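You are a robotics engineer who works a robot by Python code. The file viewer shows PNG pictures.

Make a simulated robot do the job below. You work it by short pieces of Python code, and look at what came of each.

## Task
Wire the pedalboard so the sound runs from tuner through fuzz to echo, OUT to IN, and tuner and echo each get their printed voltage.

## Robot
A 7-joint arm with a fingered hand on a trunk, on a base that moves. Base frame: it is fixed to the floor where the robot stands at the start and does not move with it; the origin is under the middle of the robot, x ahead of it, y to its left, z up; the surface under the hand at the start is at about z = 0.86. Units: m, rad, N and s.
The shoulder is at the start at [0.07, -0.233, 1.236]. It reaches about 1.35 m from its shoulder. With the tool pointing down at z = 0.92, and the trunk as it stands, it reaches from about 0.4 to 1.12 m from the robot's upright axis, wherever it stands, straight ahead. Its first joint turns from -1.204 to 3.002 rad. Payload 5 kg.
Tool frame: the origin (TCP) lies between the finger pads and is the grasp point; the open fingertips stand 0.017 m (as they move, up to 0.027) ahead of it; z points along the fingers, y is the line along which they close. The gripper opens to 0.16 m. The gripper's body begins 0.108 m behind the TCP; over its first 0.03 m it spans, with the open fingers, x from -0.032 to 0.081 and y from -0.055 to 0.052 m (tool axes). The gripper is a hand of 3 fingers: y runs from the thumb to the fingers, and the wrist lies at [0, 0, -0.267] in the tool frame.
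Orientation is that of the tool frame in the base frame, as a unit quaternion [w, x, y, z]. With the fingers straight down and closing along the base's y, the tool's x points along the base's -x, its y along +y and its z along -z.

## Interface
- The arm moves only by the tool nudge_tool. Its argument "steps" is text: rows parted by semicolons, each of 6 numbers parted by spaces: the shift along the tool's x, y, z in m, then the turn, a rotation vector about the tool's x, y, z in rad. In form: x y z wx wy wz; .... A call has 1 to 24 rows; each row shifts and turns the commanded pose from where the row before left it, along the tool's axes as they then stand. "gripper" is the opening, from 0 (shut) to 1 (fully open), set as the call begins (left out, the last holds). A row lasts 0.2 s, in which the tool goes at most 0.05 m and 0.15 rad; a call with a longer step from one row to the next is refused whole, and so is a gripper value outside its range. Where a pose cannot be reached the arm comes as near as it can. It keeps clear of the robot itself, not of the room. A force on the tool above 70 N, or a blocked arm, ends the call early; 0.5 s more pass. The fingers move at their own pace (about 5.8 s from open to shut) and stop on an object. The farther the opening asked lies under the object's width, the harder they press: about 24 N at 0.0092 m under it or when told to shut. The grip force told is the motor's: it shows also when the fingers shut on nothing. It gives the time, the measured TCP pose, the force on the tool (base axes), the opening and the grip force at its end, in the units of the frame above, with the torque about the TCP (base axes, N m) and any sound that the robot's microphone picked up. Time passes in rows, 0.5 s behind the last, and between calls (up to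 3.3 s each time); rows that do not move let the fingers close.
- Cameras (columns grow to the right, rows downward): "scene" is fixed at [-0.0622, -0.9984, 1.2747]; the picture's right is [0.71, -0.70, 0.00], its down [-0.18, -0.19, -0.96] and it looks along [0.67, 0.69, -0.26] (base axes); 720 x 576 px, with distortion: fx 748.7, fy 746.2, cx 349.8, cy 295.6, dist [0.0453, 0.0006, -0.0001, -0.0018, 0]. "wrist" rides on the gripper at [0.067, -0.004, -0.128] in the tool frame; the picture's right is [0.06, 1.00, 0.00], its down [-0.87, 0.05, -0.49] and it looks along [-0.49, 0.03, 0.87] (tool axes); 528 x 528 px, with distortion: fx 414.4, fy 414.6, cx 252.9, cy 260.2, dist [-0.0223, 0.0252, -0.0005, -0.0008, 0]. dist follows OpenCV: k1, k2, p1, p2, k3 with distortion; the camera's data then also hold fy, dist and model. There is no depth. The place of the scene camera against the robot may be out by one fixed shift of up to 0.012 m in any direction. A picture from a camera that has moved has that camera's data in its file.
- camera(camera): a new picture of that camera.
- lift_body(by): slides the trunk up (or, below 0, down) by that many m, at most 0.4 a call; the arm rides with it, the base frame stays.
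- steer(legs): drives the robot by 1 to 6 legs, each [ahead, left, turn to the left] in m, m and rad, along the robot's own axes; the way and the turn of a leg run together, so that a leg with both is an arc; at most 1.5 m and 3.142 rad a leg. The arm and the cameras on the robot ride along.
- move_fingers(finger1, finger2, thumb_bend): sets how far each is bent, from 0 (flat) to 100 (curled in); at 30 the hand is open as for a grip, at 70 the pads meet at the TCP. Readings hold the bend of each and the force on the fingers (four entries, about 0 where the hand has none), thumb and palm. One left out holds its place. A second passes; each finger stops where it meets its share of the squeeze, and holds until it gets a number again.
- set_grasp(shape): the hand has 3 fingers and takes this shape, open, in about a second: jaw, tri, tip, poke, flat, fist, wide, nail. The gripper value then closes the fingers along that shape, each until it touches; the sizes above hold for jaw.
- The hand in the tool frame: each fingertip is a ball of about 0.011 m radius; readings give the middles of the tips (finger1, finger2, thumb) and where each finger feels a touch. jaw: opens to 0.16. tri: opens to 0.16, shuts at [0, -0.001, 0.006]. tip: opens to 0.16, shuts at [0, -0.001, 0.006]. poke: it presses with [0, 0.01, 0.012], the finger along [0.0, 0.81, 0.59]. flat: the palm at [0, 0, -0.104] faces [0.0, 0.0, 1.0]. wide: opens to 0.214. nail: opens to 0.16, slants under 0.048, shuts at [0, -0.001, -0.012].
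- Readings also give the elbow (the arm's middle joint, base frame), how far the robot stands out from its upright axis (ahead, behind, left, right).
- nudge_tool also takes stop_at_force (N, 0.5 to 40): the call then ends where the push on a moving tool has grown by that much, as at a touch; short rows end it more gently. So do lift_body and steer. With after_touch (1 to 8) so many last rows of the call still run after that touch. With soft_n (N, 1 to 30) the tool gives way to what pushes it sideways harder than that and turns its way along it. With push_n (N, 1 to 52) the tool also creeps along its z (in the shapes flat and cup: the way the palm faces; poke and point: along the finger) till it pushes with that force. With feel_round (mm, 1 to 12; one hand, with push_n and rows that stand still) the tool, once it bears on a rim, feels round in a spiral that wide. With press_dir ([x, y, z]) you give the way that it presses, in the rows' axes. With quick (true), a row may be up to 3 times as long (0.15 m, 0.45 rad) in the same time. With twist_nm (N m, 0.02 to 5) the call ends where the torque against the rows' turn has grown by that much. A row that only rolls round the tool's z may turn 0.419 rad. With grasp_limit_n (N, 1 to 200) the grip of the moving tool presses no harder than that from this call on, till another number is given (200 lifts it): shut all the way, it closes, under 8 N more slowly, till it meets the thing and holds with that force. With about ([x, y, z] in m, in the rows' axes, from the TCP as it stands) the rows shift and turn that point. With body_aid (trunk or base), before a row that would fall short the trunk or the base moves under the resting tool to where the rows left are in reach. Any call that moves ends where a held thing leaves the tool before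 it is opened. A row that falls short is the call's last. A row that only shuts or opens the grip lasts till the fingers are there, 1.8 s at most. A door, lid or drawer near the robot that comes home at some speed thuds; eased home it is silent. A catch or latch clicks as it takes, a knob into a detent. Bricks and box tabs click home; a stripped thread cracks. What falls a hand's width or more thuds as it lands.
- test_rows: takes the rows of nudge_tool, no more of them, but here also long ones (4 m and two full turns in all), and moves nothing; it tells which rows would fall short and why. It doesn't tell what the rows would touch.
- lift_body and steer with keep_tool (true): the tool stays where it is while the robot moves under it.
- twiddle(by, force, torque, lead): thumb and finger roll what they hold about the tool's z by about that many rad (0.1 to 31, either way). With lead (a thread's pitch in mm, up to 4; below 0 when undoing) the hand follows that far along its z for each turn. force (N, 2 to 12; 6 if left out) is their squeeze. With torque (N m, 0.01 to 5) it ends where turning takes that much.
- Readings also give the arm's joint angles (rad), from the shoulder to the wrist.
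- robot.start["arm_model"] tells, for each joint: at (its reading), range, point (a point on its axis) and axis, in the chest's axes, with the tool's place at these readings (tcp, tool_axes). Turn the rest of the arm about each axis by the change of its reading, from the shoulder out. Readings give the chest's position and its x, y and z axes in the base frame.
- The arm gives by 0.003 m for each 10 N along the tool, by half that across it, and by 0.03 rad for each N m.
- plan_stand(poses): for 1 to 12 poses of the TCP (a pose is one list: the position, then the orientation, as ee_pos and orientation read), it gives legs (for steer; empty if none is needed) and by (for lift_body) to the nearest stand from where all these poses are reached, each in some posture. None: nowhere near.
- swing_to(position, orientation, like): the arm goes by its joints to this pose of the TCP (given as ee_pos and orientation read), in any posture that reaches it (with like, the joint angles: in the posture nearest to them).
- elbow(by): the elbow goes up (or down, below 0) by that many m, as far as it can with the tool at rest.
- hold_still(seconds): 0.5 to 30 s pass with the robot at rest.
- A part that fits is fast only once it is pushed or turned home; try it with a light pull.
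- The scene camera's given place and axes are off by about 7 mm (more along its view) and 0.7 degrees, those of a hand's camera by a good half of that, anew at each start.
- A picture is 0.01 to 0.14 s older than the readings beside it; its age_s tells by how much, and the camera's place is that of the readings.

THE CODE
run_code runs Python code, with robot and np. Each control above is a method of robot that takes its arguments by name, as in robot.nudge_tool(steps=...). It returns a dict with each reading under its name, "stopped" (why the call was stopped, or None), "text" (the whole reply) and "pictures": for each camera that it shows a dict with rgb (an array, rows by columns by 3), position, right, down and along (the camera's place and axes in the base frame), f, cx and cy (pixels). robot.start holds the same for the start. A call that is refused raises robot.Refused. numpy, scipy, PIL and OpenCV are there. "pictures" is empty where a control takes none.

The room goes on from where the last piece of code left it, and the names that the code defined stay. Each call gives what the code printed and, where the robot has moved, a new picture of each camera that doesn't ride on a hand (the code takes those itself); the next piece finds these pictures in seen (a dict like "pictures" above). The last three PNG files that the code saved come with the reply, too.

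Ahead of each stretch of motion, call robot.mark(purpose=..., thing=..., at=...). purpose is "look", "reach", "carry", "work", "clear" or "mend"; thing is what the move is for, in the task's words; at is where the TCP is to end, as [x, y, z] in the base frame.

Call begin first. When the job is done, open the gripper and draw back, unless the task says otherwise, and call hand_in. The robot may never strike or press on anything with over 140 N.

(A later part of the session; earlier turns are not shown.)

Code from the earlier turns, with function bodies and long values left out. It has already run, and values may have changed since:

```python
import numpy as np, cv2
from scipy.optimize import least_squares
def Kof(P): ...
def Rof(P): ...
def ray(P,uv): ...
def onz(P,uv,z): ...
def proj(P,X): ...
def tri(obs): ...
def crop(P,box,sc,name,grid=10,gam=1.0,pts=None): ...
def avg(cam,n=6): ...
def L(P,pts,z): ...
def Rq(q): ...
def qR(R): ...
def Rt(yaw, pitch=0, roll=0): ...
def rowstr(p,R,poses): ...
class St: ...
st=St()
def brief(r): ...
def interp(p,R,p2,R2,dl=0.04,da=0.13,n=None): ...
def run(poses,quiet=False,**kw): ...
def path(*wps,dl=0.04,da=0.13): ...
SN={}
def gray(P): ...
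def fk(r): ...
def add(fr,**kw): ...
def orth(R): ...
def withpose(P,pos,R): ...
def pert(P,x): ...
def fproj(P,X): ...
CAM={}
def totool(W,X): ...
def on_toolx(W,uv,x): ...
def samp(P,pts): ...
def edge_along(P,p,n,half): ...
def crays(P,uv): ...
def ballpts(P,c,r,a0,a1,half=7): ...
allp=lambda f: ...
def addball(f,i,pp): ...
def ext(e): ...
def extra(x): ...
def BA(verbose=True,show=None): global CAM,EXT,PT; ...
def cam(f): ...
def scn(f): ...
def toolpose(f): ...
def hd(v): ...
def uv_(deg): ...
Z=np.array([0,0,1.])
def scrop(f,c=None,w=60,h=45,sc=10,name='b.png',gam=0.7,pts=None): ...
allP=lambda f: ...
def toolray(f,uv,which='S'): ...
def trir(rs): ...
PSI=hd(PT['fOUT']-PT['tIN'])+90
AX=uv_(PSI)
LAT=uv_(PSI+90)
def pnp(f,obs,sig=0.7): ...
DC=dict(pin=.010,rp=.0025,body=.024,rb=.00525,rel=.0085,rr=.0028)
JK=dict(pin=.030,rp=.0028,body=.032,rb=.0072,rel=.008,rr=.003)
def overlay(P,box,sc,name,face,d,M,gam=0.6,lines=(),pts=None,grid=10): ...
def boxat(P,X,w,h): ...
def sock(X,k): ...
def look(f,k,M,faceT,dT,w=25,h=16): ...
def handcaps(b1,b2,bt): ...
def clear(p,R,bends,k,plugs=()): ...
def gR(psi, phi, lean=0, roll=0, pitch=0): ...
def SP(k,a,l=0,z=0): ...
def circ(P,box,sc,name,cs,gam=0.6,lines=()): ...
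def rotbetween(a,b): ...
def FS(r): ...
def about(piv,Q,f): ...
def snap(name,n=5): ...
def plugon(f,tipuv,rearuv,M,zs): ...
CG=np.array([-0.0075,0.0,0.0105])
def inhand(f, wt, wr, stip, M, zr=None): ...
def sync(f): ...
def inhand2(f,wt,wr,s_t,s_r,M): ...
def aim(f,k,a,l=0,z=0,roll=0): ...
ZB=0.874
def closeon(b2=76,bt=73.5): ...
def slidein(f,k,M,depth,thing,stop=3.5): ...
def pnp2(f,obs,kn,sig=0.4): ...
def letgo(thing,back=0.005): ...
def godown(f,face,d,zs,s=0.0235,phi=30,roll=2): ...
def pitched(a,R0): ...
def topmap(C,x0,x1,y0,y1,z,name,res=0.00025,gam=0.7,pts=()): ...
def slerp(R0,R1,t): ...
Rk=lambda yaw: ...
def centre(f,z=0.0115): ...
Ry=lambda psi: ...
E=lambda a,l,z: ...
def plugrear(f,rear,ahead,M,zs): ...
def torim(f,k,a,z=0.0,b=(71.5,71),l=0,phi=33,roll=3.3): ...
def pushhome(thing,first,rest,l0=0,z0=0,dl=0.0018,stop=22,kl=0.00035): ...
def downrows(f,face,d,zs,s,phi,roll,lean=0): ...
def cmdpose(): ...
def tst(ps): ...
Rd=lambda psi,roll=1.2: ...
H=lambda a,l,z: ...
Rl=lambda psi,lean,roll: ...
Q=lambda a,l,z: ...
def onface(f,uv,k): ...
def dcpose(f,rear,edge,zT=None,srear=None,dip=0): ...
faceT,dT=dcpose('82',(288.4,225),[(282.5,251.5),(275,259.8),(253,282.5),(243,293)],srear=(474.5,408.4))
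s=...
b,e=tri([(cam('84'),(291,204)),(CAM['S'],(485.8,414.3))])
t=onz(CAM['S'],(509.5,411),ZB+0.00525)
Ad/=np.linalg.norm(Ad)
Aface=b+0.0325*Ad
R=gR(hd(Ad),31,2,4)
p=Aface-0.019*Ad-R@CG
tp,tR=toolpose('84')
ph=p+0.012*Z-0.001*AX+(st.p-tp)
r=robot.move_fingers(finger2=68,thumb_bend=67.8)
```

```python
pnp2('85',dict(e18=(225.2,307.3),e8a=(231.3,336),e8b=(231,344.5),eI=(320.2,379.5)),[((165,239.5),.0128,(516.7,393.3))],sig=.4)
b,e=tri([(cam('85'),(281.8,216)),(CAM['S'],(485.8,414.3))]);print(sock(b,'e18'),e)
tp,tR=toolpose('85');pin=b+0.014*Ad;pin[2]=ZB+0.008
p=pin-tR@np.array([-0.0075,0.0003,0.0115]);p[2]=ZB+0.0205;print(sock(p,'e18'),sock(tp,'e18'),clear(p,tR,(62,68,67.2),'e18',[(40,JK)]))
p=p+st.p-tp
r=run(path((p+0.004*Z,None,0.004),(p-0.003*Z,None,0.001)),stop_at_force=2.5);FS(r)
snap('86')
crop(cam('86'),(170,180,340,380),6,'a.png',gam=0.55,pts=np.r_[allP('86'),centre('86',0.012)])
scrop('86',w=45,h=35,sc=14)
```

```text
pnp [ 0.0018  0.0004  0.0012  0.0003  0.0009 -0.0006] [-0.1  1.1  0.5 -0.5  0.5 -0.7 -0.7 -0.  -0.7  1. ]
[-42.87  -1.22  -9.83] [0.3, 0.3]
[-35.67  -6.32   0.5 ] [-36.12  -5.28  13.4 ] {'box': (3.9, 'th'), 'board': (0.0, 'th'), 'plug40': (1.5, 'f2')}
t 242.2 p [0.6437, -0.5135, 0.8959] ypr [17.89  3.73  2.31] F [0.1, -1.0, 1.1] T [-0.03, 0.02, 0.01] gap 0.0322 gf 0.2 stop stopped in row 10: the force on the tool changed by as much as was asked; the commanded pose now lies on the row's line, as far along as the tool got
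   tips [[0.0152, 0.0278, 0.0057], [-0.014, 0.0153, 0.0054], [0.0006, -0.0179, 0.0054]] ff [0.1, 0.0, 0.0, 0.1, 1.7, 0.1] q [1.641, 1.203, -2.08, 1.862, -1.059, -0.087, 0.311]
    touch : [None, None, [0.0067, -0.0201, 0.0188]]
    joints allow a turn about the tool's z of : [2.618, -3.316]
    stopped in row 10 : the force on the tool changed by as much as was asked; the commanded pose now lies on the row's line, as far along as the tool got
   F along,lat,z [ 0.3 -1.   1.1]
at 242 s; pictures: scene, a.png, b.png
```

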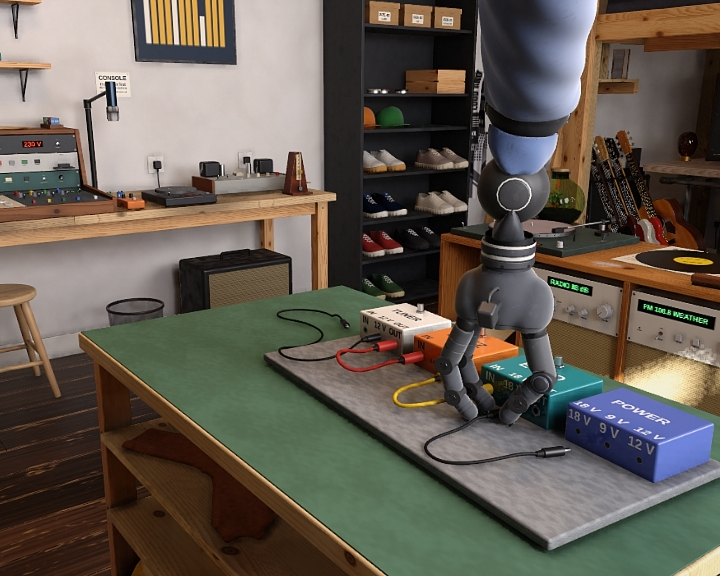

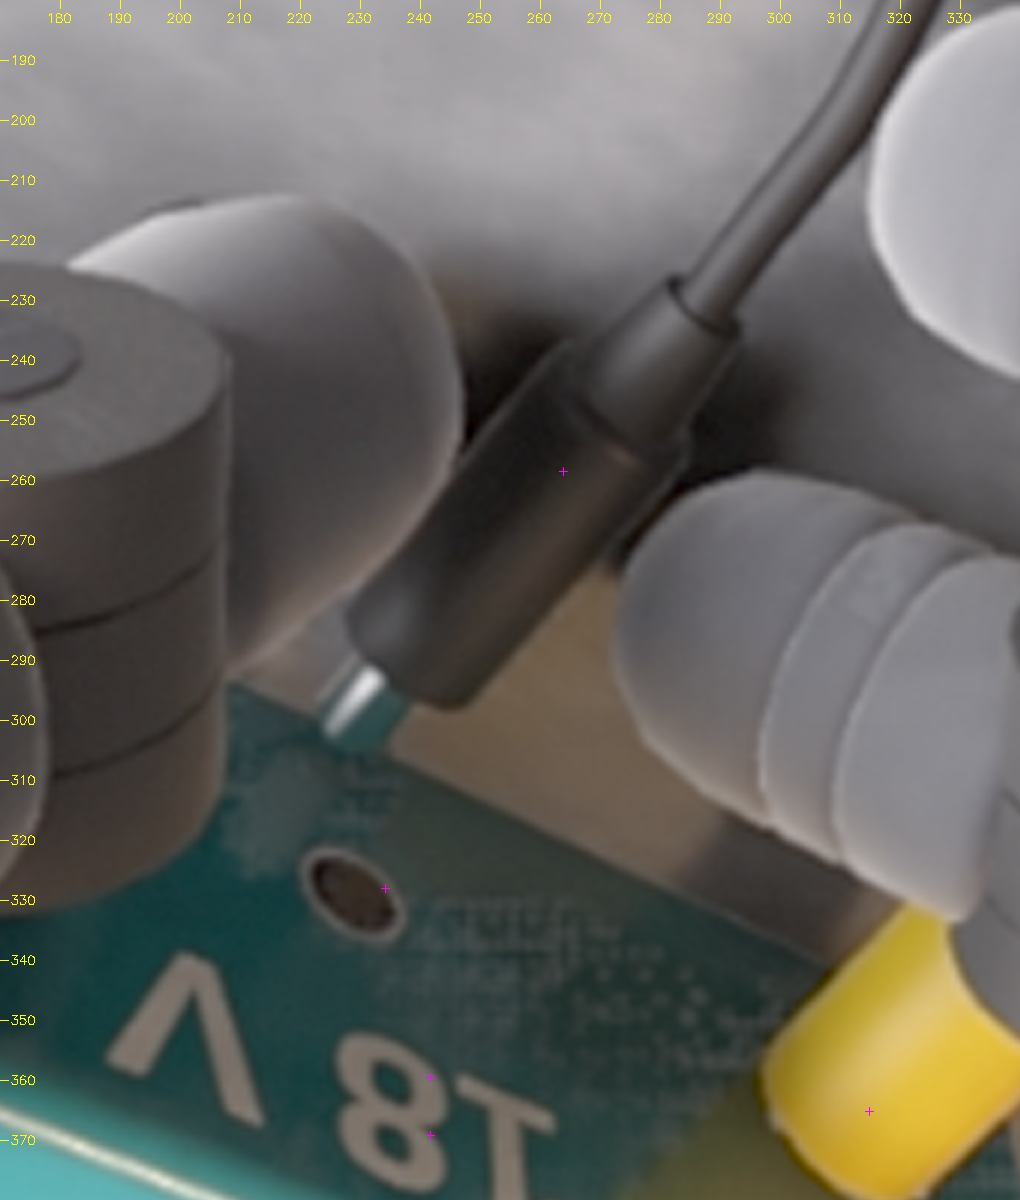

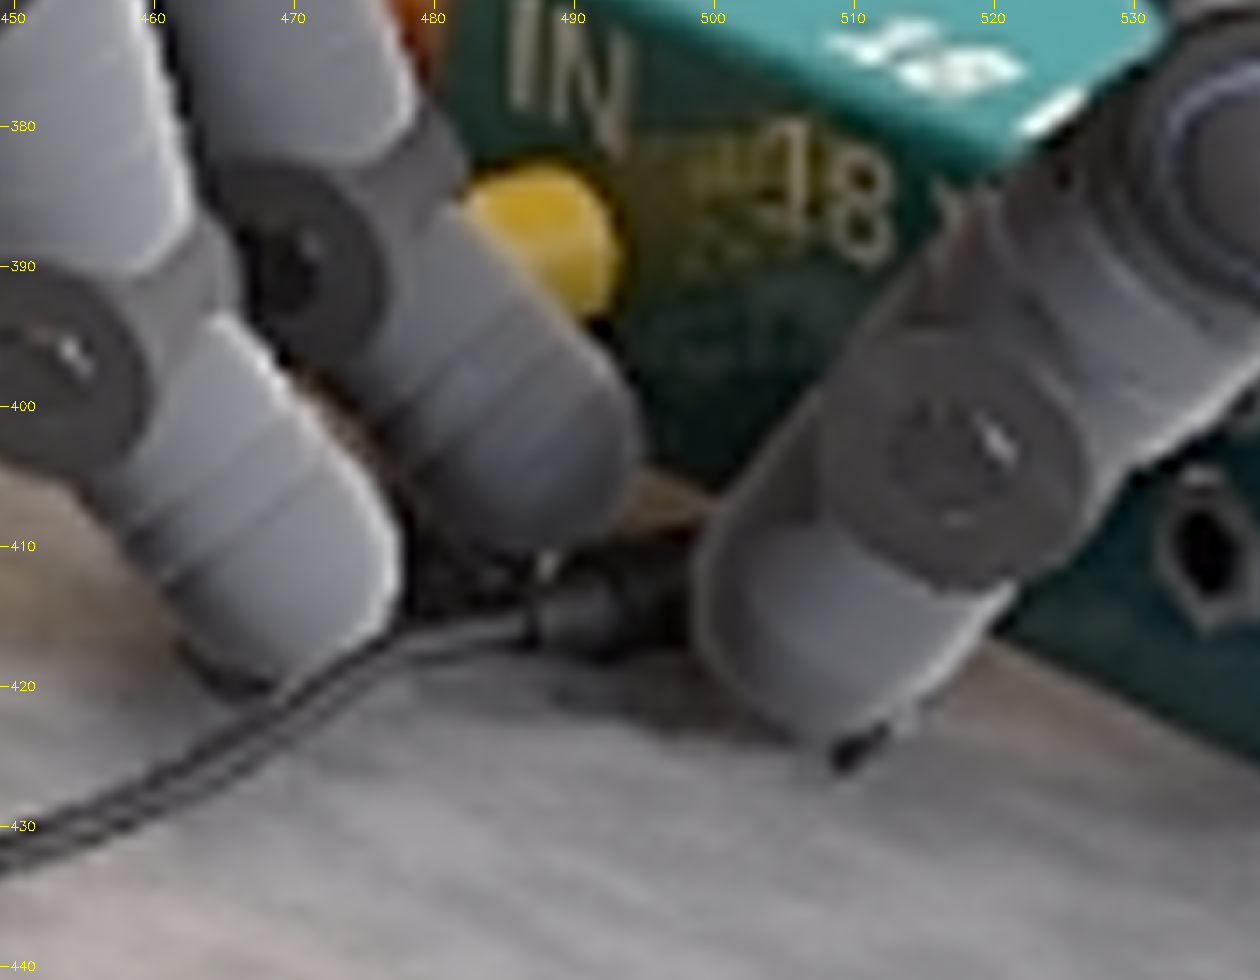

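```python
r=run(path((st.p-0.0016*Z+0.0004*AX,None)),quiet=True);FS(r)
r=robot.move_fingers(finger2=73.8,thumb_bend=73.2);st.last=r;brief(r)
snap('87')
crop(cam('87'),(170,180,340,380),6,'a.png',gam=0.5)
scrop('87',w=45,h=35,sc=14)
```

```text
F along,lat,z [0.1 0.2 5. ]
t 243.9 p [0.6439, -0.513, 0.8946] ypr [17.88  3.75  2.43] F [0.2, -1.6, 3.7] T [0.04, 0.08, 0.03] gap 0.0214 gf 10.6 stop None
   tips [[0.0152, 0.0278, 0.0057], [-0.0152, 0.0091, 0.0037], [-0.0006, -0.0056, 0.0034]] ff [2.6, 9.6, 0.0, 0.0, 9.3, 0.1] q [1.639, 1.201, -2.08, 1.859, -1.058, -0.086, 0.307]
    mean force : [-0.38, -0.23, 3.72]
    touch : [[0.0209, 0.0247, 0.0176], [-0.0093, 0.0051, 0.0159], [-0.004, -0.0012, 0.0091]]
frames used 4
at 244 s; pictures: scene, a.png, b.png
```

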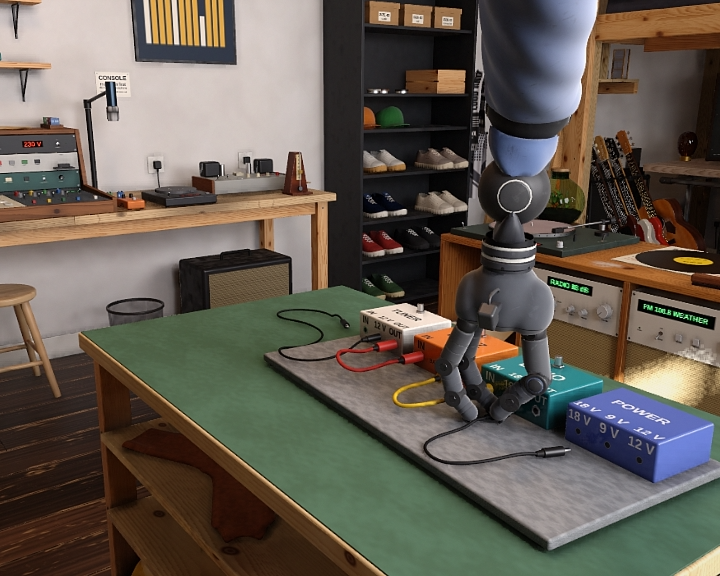

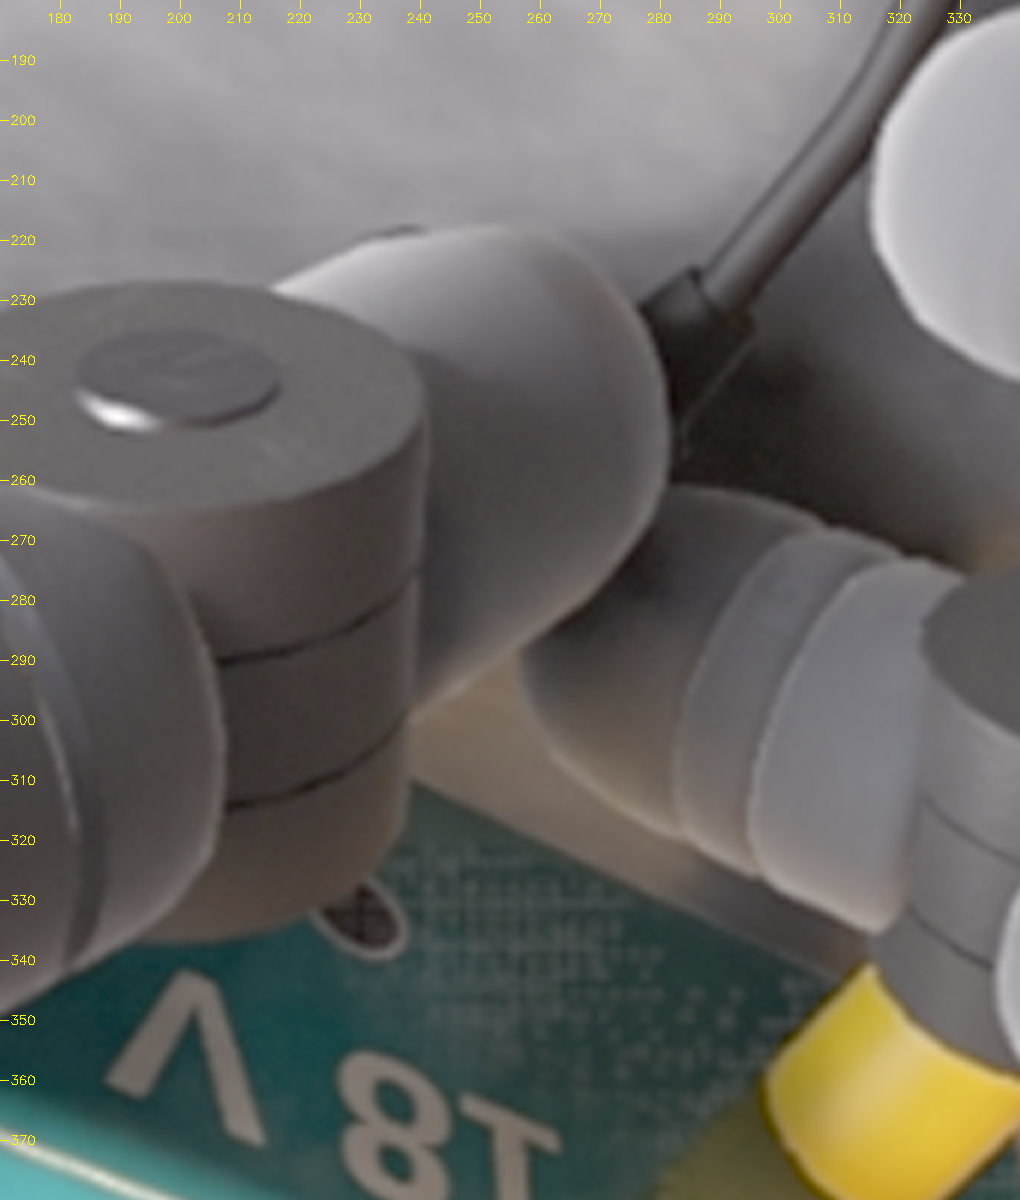

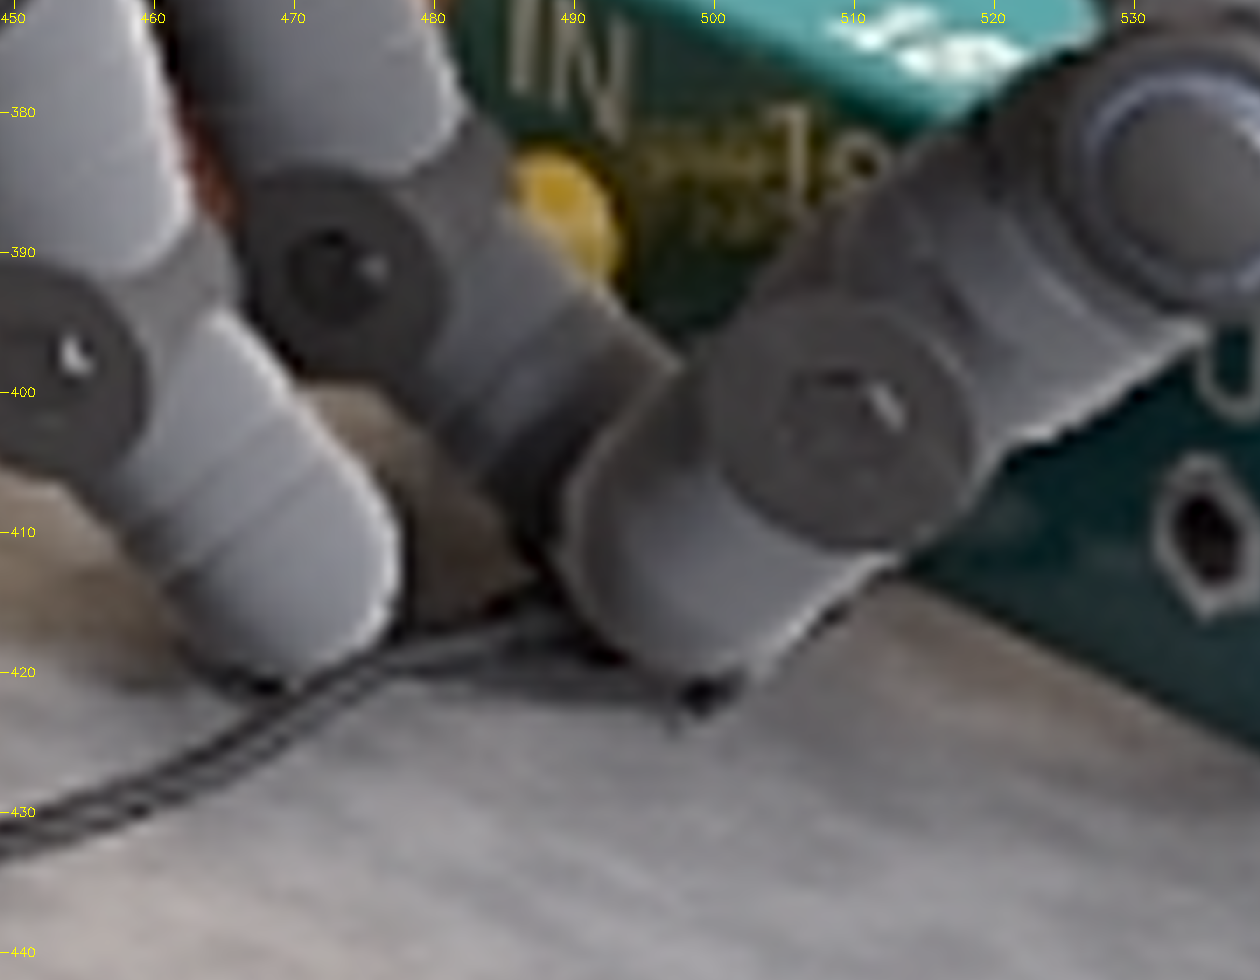

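```python
tg=st.p+0.0155*Z-0.011*AX+0.001*LAT
robot.mark(purpose='carry',thing='short power lead',at=tg.tolist())
r=run(path((st.p+0.004*Z-0.003*AX,None,0.0025),(tg,None,0.004)))
snap('88')
crop(cam('88'),(170,180,340,400),6,'a.png',gam=0.5,pts=allP('88'))
S=avg('scene',8);SN['88']=(SN['88'][0],S)
crop(S,(470,385,530,425),22,'b.png',gam=0.55,grid=5)
```

```text
t 245.6 p [0.6327, -0.5099, 0.9085] ypr [17.77  3.97  2.4 ] F [1.1, 0.0, 0.6] T [-0.01, 0.01, 0.02] gap 0.0214 gf 9.5 stop None
   tips [[0.0152, 0.0278, 0.0057], [-0.0145, 0.0078, 0.0042], [-0.0006, -0.0056, 0.0034]] ff [0.0, 9.9, 0.0, 0.0, 8.9, 0.0] q [1.655, 1.225, -2.07, 1.901, -1.086, -0.096, 0.325]
    touch : [None, [-0.0094, 0.0047, 0.0156], [-0.0043, -0.0011, 0.0086]]
    joints allow a turn about the tool's z of : [2.618, -3.316]
frames used 4
at 246 s; pictures: scene, a.png, b.png
```

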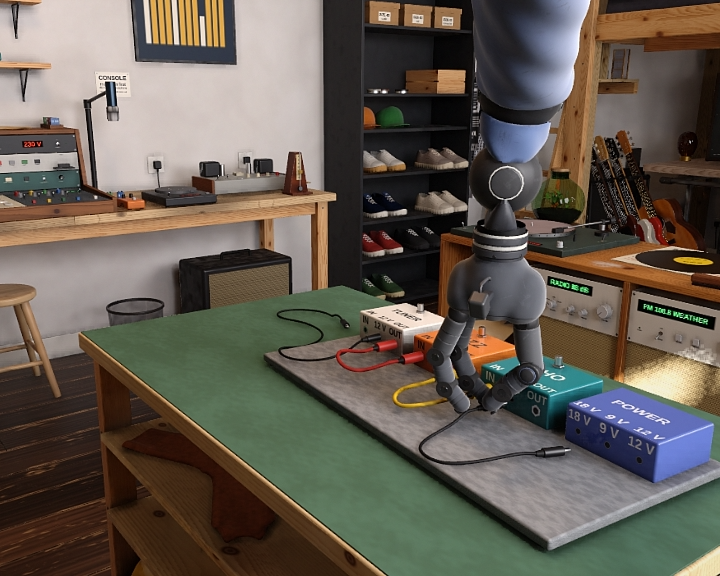

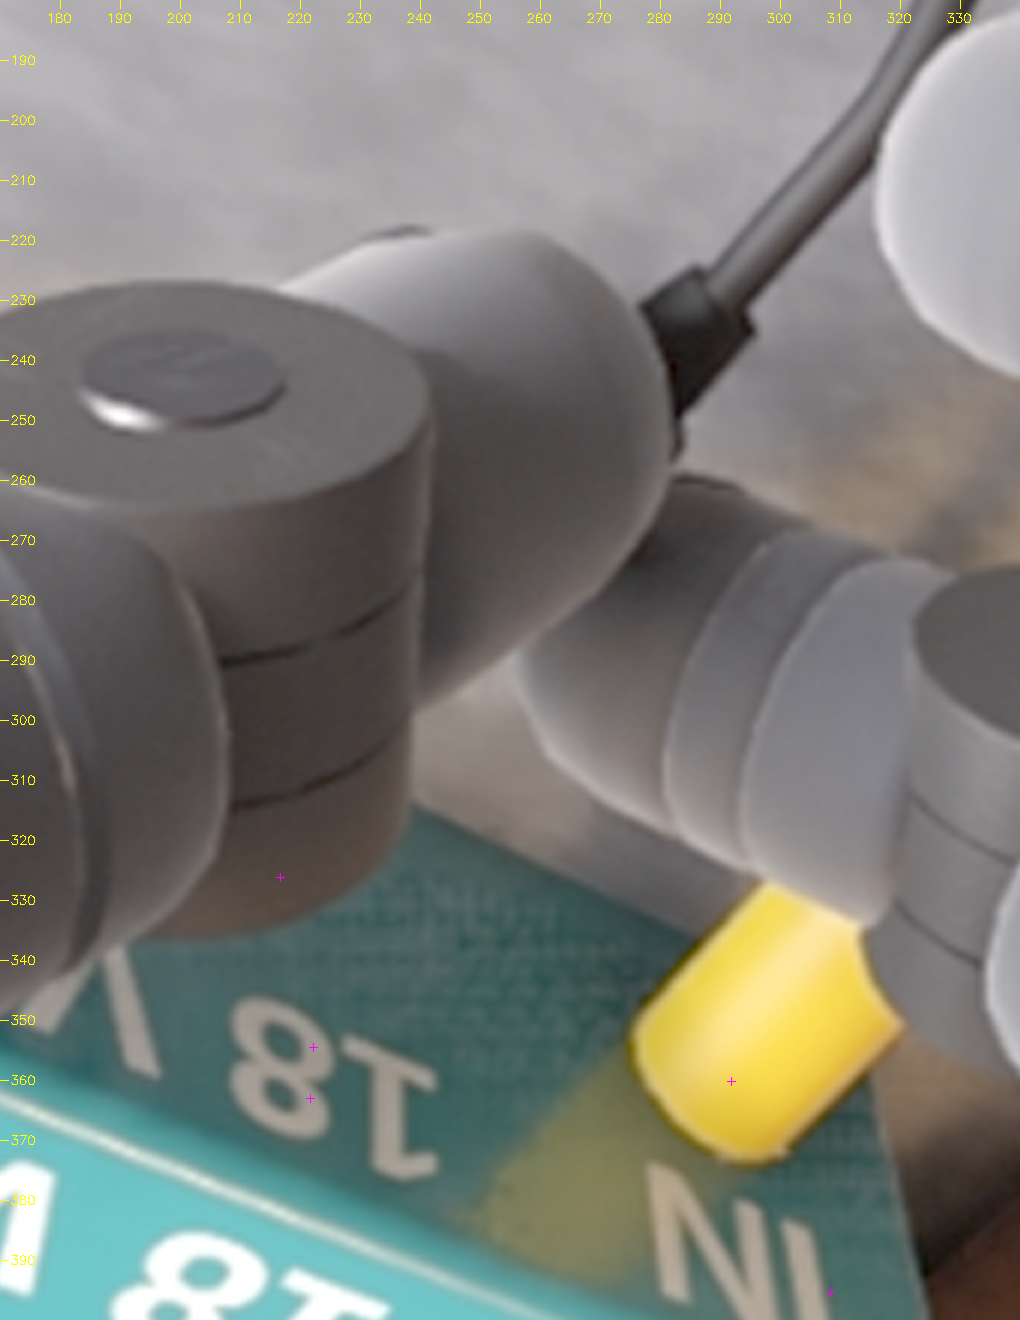

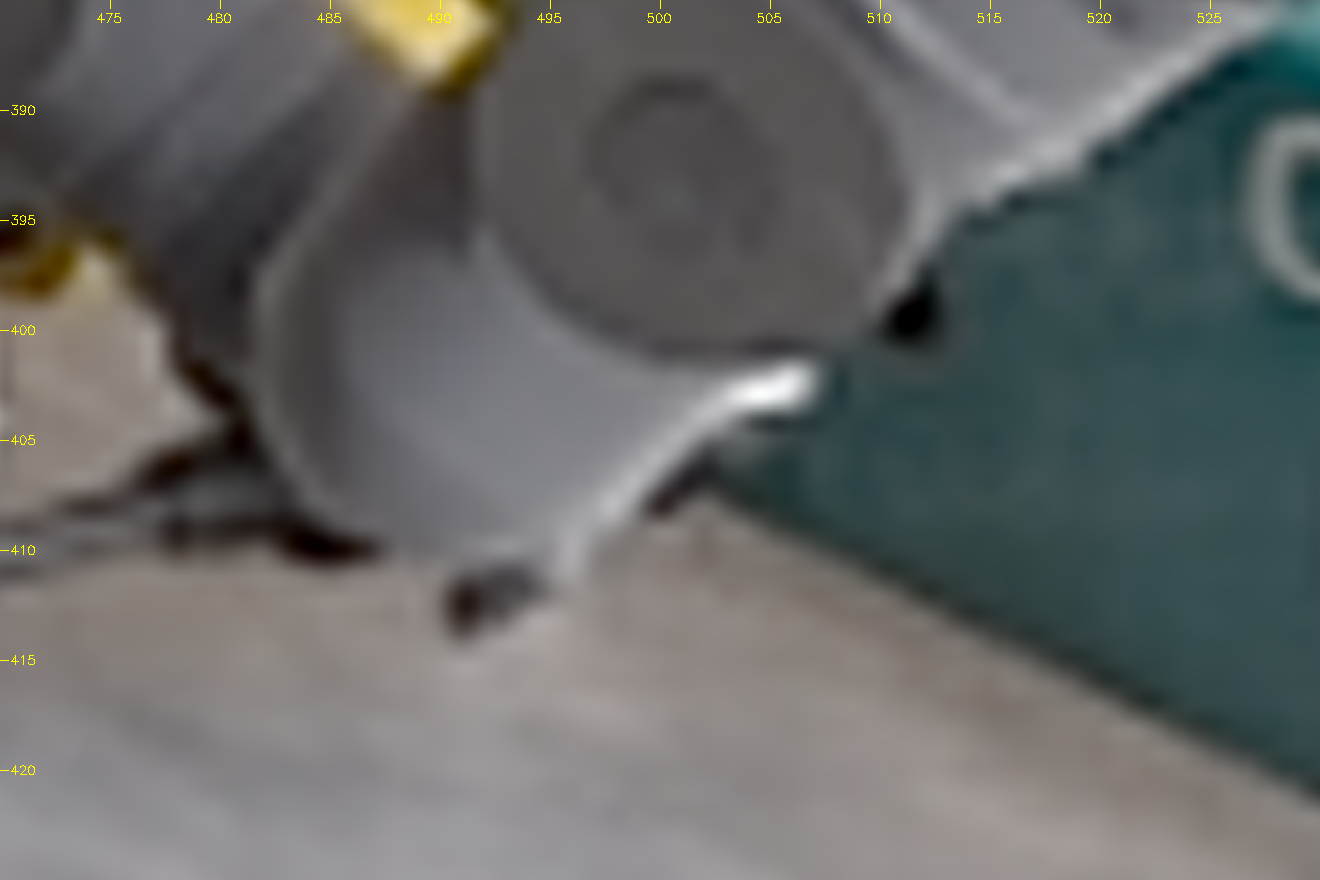

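```python
pnp2('88',dict(e8a=(217,353.7),e8b=(216.7,362.6)),[((200.3,242.8),.0128,(501.2,392.7))],sig=.3)
def dcfit(f,wrear,srear,stip,wang=None,wedge=(),sedge=(),wtip=None):
    tp,tR=toolpose(f);C=cam(f);S=CAM['S']
    def pose(x): return x[:3]/1000,np.array([-np.cos(x[3])*np.cos(x[4]),-np.sin(x[3])*np.cos(x[4]),np.sin(x[4])])
    def rs(x):
        b,d=pose(x);B=tp+tR@b;D=tR@d;o=[*(fproj(C,B)[0]-wrear)/0.4,*(fproj(S,B)[0]-srear)/np.array([0.7,0.4])]
        if stip is not None: o+=[*(fproj(S,B+0.04*D)[0]-stip)/np.array([0.7,0.4])]
        if wtip is not None: o+=[*(fproj(C,B+0.04*D)[0]-wtip)/0.7]
        if wang is not None: v=fproj(C,B+0.01*D)[0]-fproj(C,B)[0];o.append((np.degrees(np.arctan2(-v[0],v[1]))-wang)/1.2)
        for cm,es,sg in((C,wedge,.2),(S,sedge,.45)):
            for uv in es:
                o2,d2=ray(cm,uv);n=np.cross(D,d2);n/=np.linalg.norm(n);o.append((abs((o2-B)@n)-0.0051)*1000/sg)
        o.append(x[4]/0.1)
        return np.array(o)
    so=least_squares(rs,[5,7,13,.62,0]);b,d=pose(so.x);print('rear',so.x[:3],'phi,dip',np.degrees(so.x[3:]),'res',np.round(so.fun,1))
    return b+0.0325*d,d
faceT,dT=dcfit('88',(290.7,229.6),(477.5,408),(505.2,402.9),wang=46.4,sedge=[(485,410.6),(500,408.5)])
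look('88','e18',DC,faceT,dT)
tp,tR=toolpose('88');print('tip',sock(tp+tR@(faceT+0.0075*dT),'e18'))
p,R=aim('88','e18',-4.5);print(clear(p-st.p+tp,R,(62,71.5,73),'e18',[(40,JK)]))
```

```text
pnp [ 0.0016  0.0003 -0.      0.0003  0.002  -0.0008] [ 0.6  0.5 -0.4 -0.6 -0.7  0.5]
rear [ 4.4344  8.9153 13.3093] phi,dip [38.5558  2.3386] res [-0.2  0.  -0.7 -0.2 -0.5  0.3  0.6 -0.7  0.8  0.4]
face [-23.51  -4.47   0.46] dir [-8.8 -0.8]
tip [-16.1   -5.61   0.36]
{'box': (2.0, 'th'), 'board': (13.3, 'th'), 'plug40': (10.9, 'f2')}
at 246 s; pictures: a.png, b.png
```

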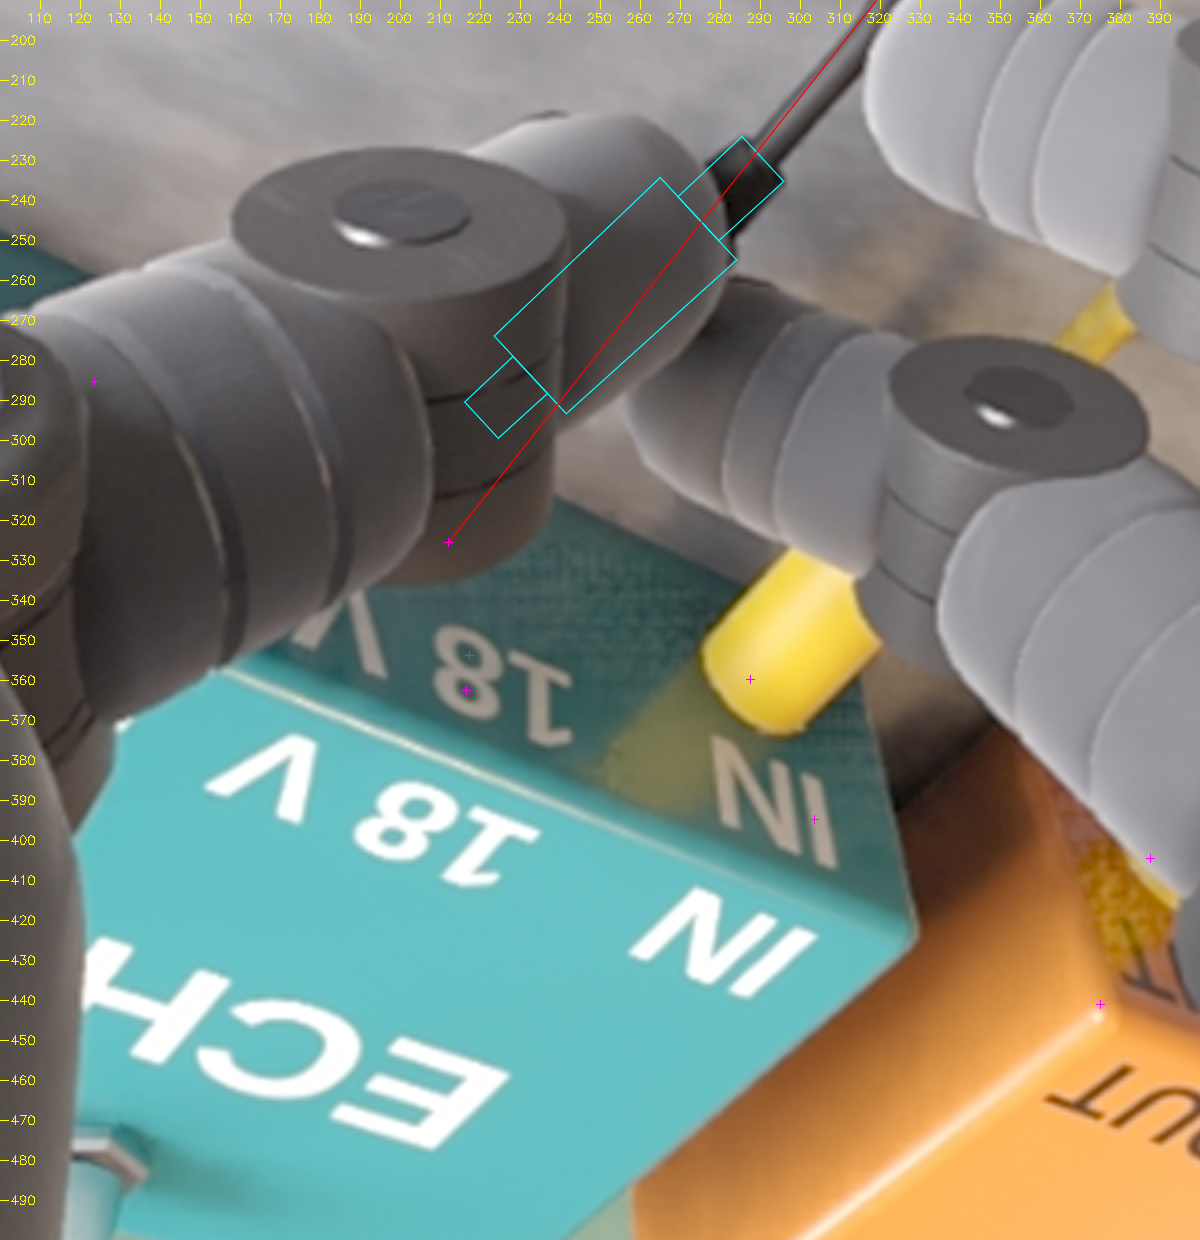

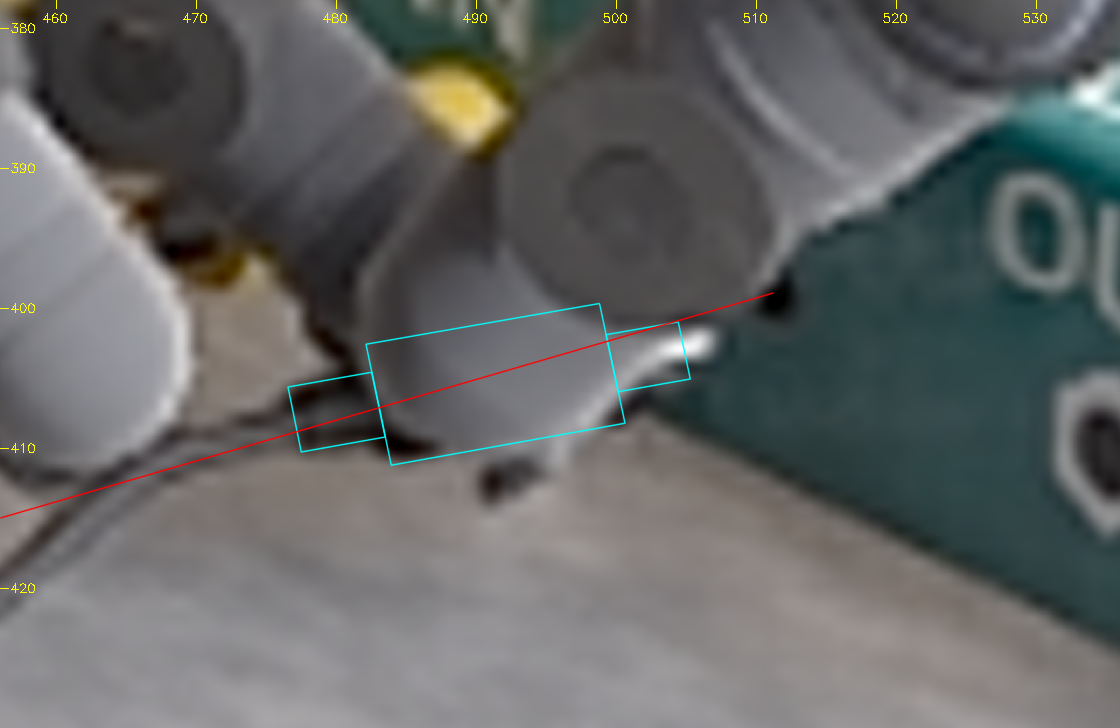

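```python
p,R=aim('88','e18',-14,0,-0.5)
r=run(path((p,R,0.003),da=0.05))
snap('89');SN['89']=(SN['89'][0],avg('scene',8))
look('89','e18',DC,faceT,dT)
crop(cam('89'),(150,290,330,430),7,'c.png',gam=0.6,pts=allP('89'))
crop(SN['89'][1],(470,378,530,423),22,'b.png',gam=0.55,grid=5)
```

```text
t 246.8 p [0.6413, -0.5105, 0.9074] ypr [26.31  4.53  1.77] F [0.5, -1.0, -0.5] T [-0.01, 0.0, -0.02] gap 0.0214 gf 9.6 stop None
   tips [[0.0152, 0.0278, 0.0057], [-0.0145, 0.0078, 0.0042], [-0.0006, -0.0056, 0.0034]] ff [0.0, 9.8, 0.0, 0.0, 8.8, 0.0] q [1.653, 1.215, -2.068, 1.878, -1.075, -0.084, 0.166]
    touch : [None, [-0.0094, 0.005, 0.0148], [-0.0035, -0.0014, 0.0087]]
    joints allow a turn about the tool's z of : [2.793, -3.142]
frames used 3
face [-11.76  -2.15  -1.11] dir [-0.4 -0. ]
at 247 s; pictures: scene, a.png, c.png, b.png
```

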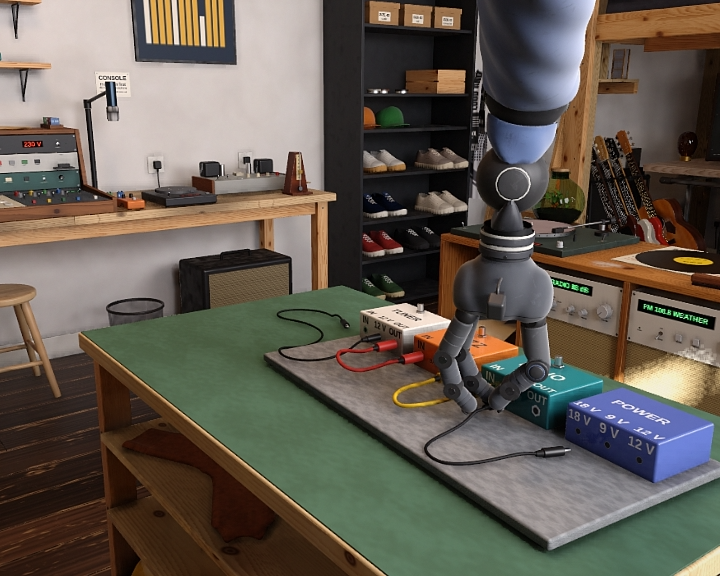

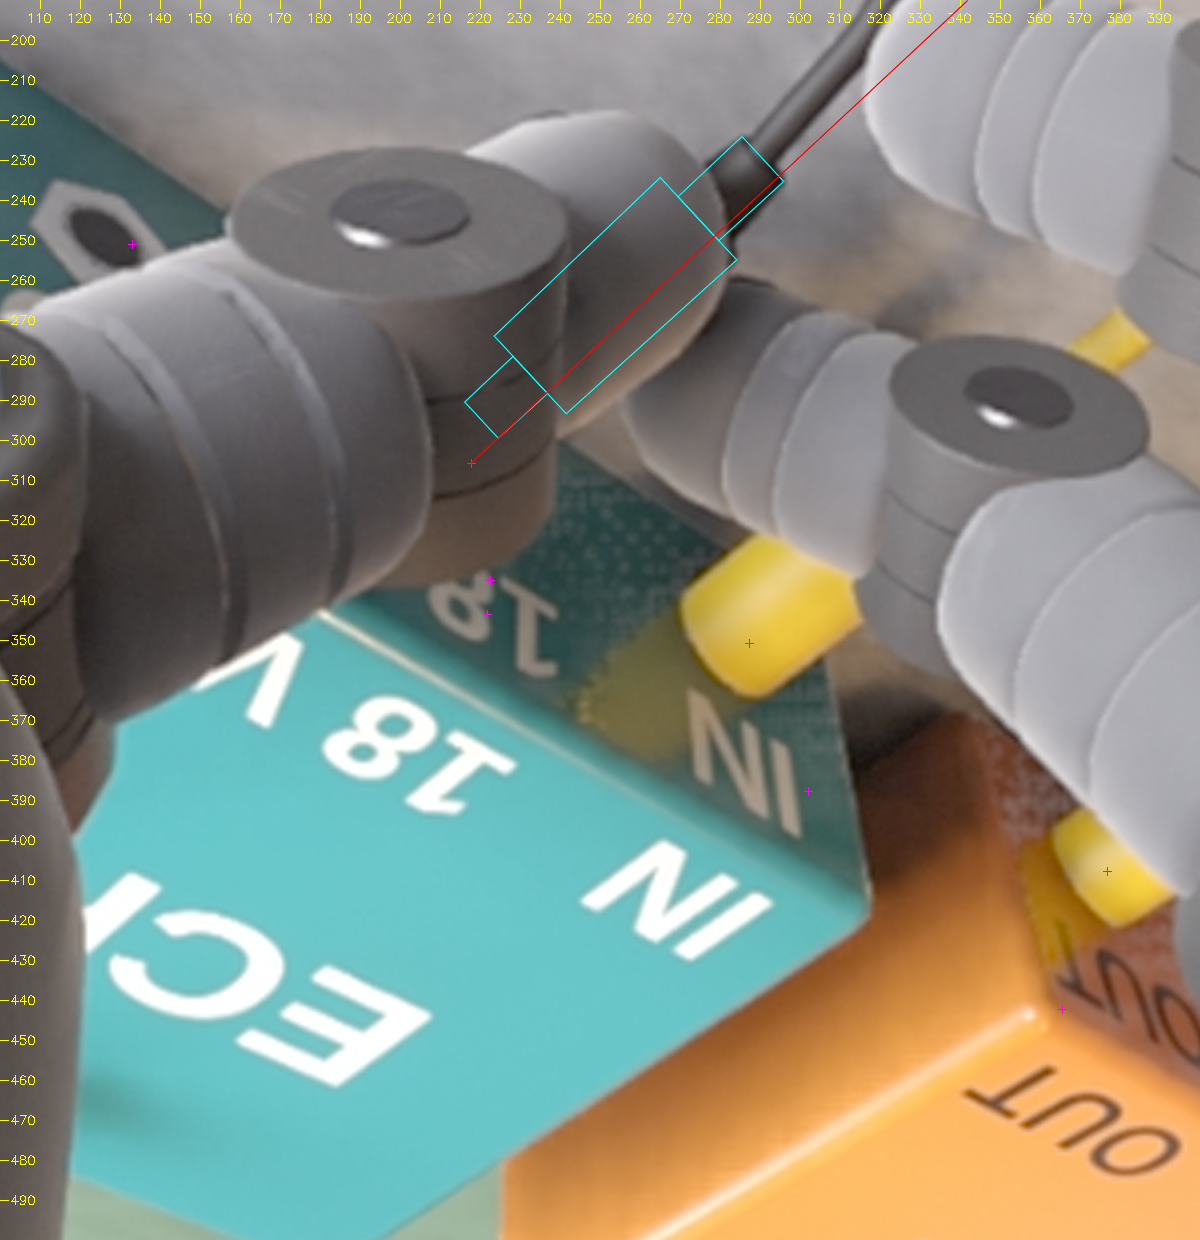

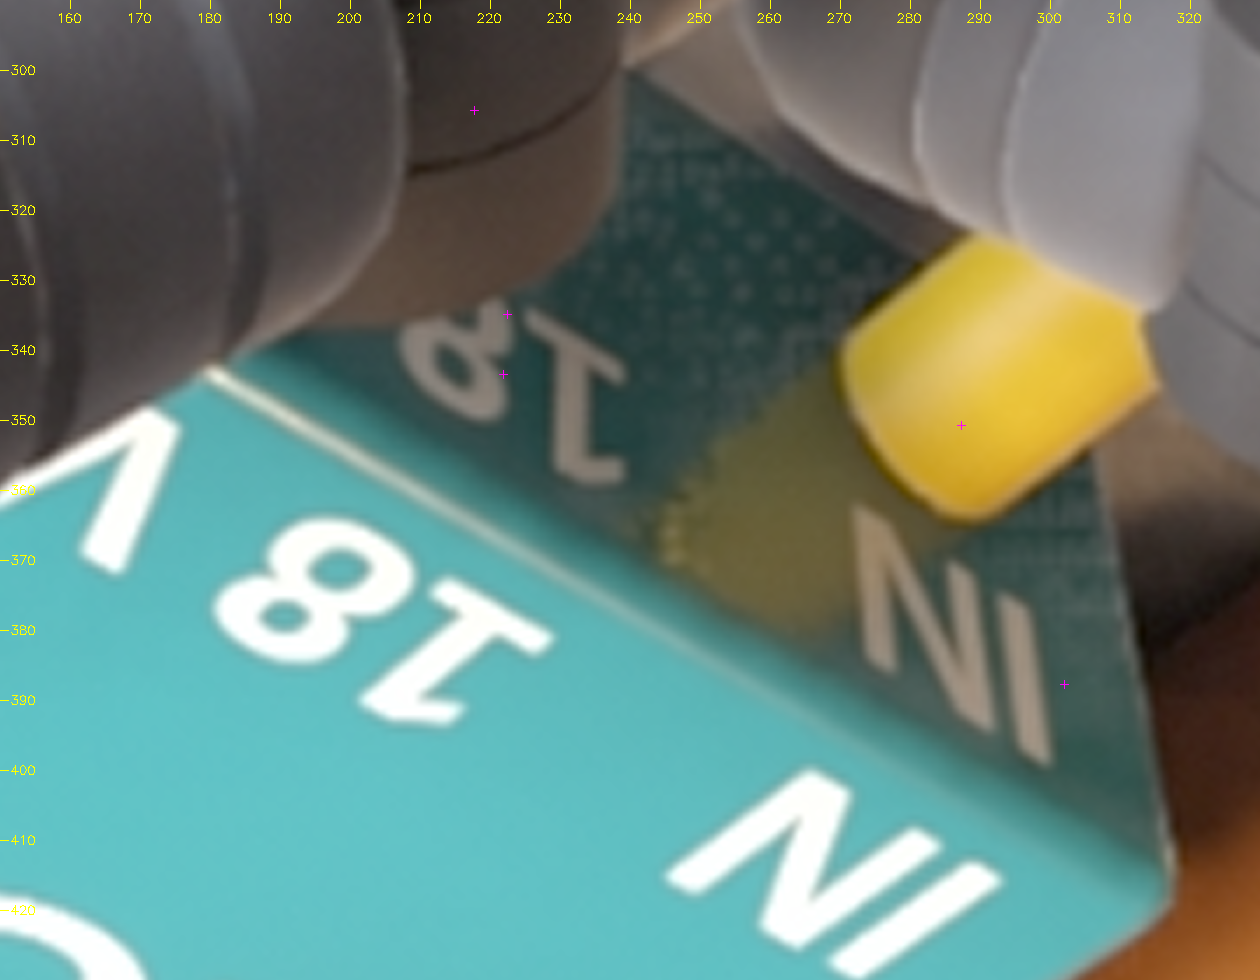

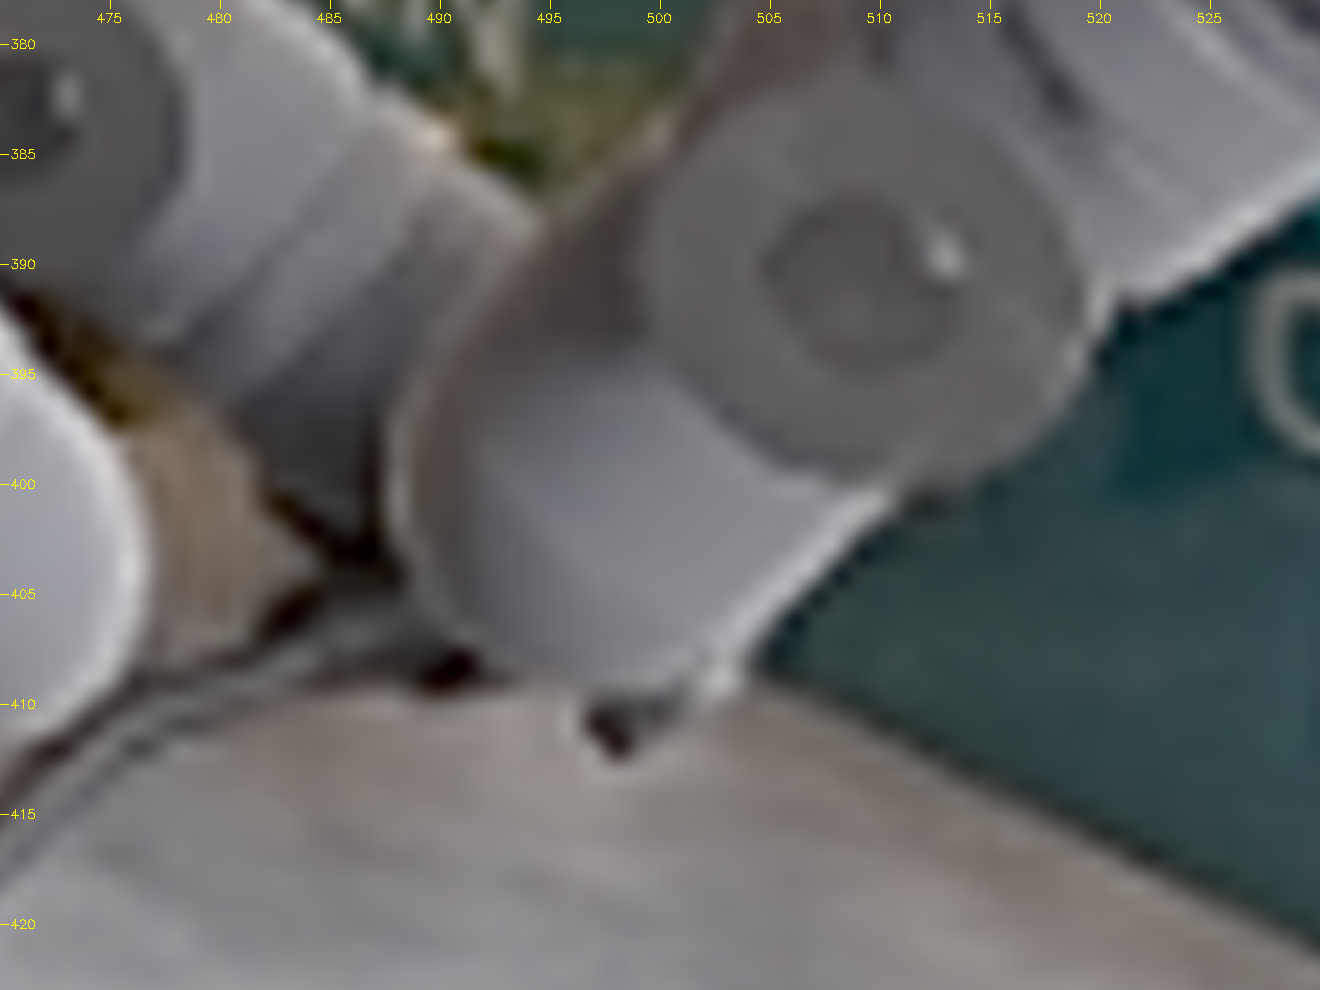

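```python
TH=((200.3,242.8),.0128,(509,391));RE=((290.7,229.6),.0044,(483,407))
for obs,kn in((dict(e8b=(215.2,342.7),eI=(296.5,387),eOUT=(125.3,249.7)),[TH,RE]),(dict(e8b=(215.2,342.7)),[RE]),(dict(e8b=(215.2,342.7)),[TH]),(dict(e8b=(215.2,342.7)),[TH,RE])):
    pnp2('89',obs,kn,sig=.3);tp,tR=toolpose('89');print('  tip',sock(tp+tR@(faceT+0.0075*dT),'e18'),'rear',sock(tp+tR@(faceT-0.0325*dT),'e18'))
```

```text
pnp [0.0023 0.0007 0.0007 0.0014 0.0017 0.0029] [-0.6 -0.5 -0.5 -0.3  0.8  0.3  0.5  1.3  0.6  1.8]
  tip [-5.39  0.22 -1.39] rear [-45.39   0.58  -1.23]
pnp [ 0.0023  0.0001 -0.001   0.0001  0.002   0.0004] [-0.  -0.1  0.6  0.7]
  tip [-6.32 -0.6  -0.17] rear [-46.32  -0.33  -0.08]
pnp [ 0.0023  0.0002 -0.0006  0.0001  0.0014  0.0001] [-0.  -0.   0.6  0.4]
  tip [-6.07 -0.44 -0.48] rear [-46.07  -0.16  -0.41]
pnp [ 0.0023  0.0001 -0.001   0.      0.0017  0.0007] [-0.1 -0.1  0.5 -0.   0.5  0.7]
  tip [-6.35 -0.61 -0.14] rear [-46.35  -0.32  -0.06]
at 247 s; pictures: none, as the robot has not moved
```

```python
robot.mark(purpose='work',thing='short power lead',at=(st.p+0.0095*AX).tolist())
s0=st.p.copy()
r=run(path((s0+0.002*AX+0.0003*LAT,None,0.0021),(s0+0.0098*AX+0.0003*LAT,None,0.001)),stop_at_force=3.0);FS(r)
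print((st.p-s0)@AX)
snap('90')
look('90','e18',DC,faceT,dT)
crop(SN['90'][1],(470,378,530,423),22,'b.png',gam=0.55,grid=5)
```

```text
t 249.1 p [0.6505, -0.513, 0.9081] ypr [26.31  4.53  1.77] F [0.5, -1.3, -0.5] T [0.0, -0.01, -0.01] gap 0.0221 gf 9.2 stop stopped in row 9: the force on the tool changed by as much as was asked; the commanded pose now lies on the row's line, as far along as the tool got
   tips [[0.0152, 0.0278, 0.0057], [-0.0153, 0.0074, 0.0033], [0.0001, -0.0066, 0.0029]] ff [0.1, 8.1, 0.0, 0.0, 10.0, 0.0] q [1.649, 1.206, -2.063, 1.862, -1.079, -0.079, 0.164]
    touch : [None, [-0.0095, 0.0035, 0.0148], [-0.0059, -0.0052, 0.013]]
    joints allow a turn about the tool's z of : [2.793, -3.142]
    stopped in row 9 : the force on the tool changed by as much as was asked; the commanded pose now lies on the row's line, as far along as the tool got
   F along,lat,z [ 0.8 -1.2 -0.5]
0.007315778078314261
frames used 1
face [-4.66 -2.51 -1.07] dir [-0.6  0.1]
at 249 s; pictures: scene, a.png, b.png
```

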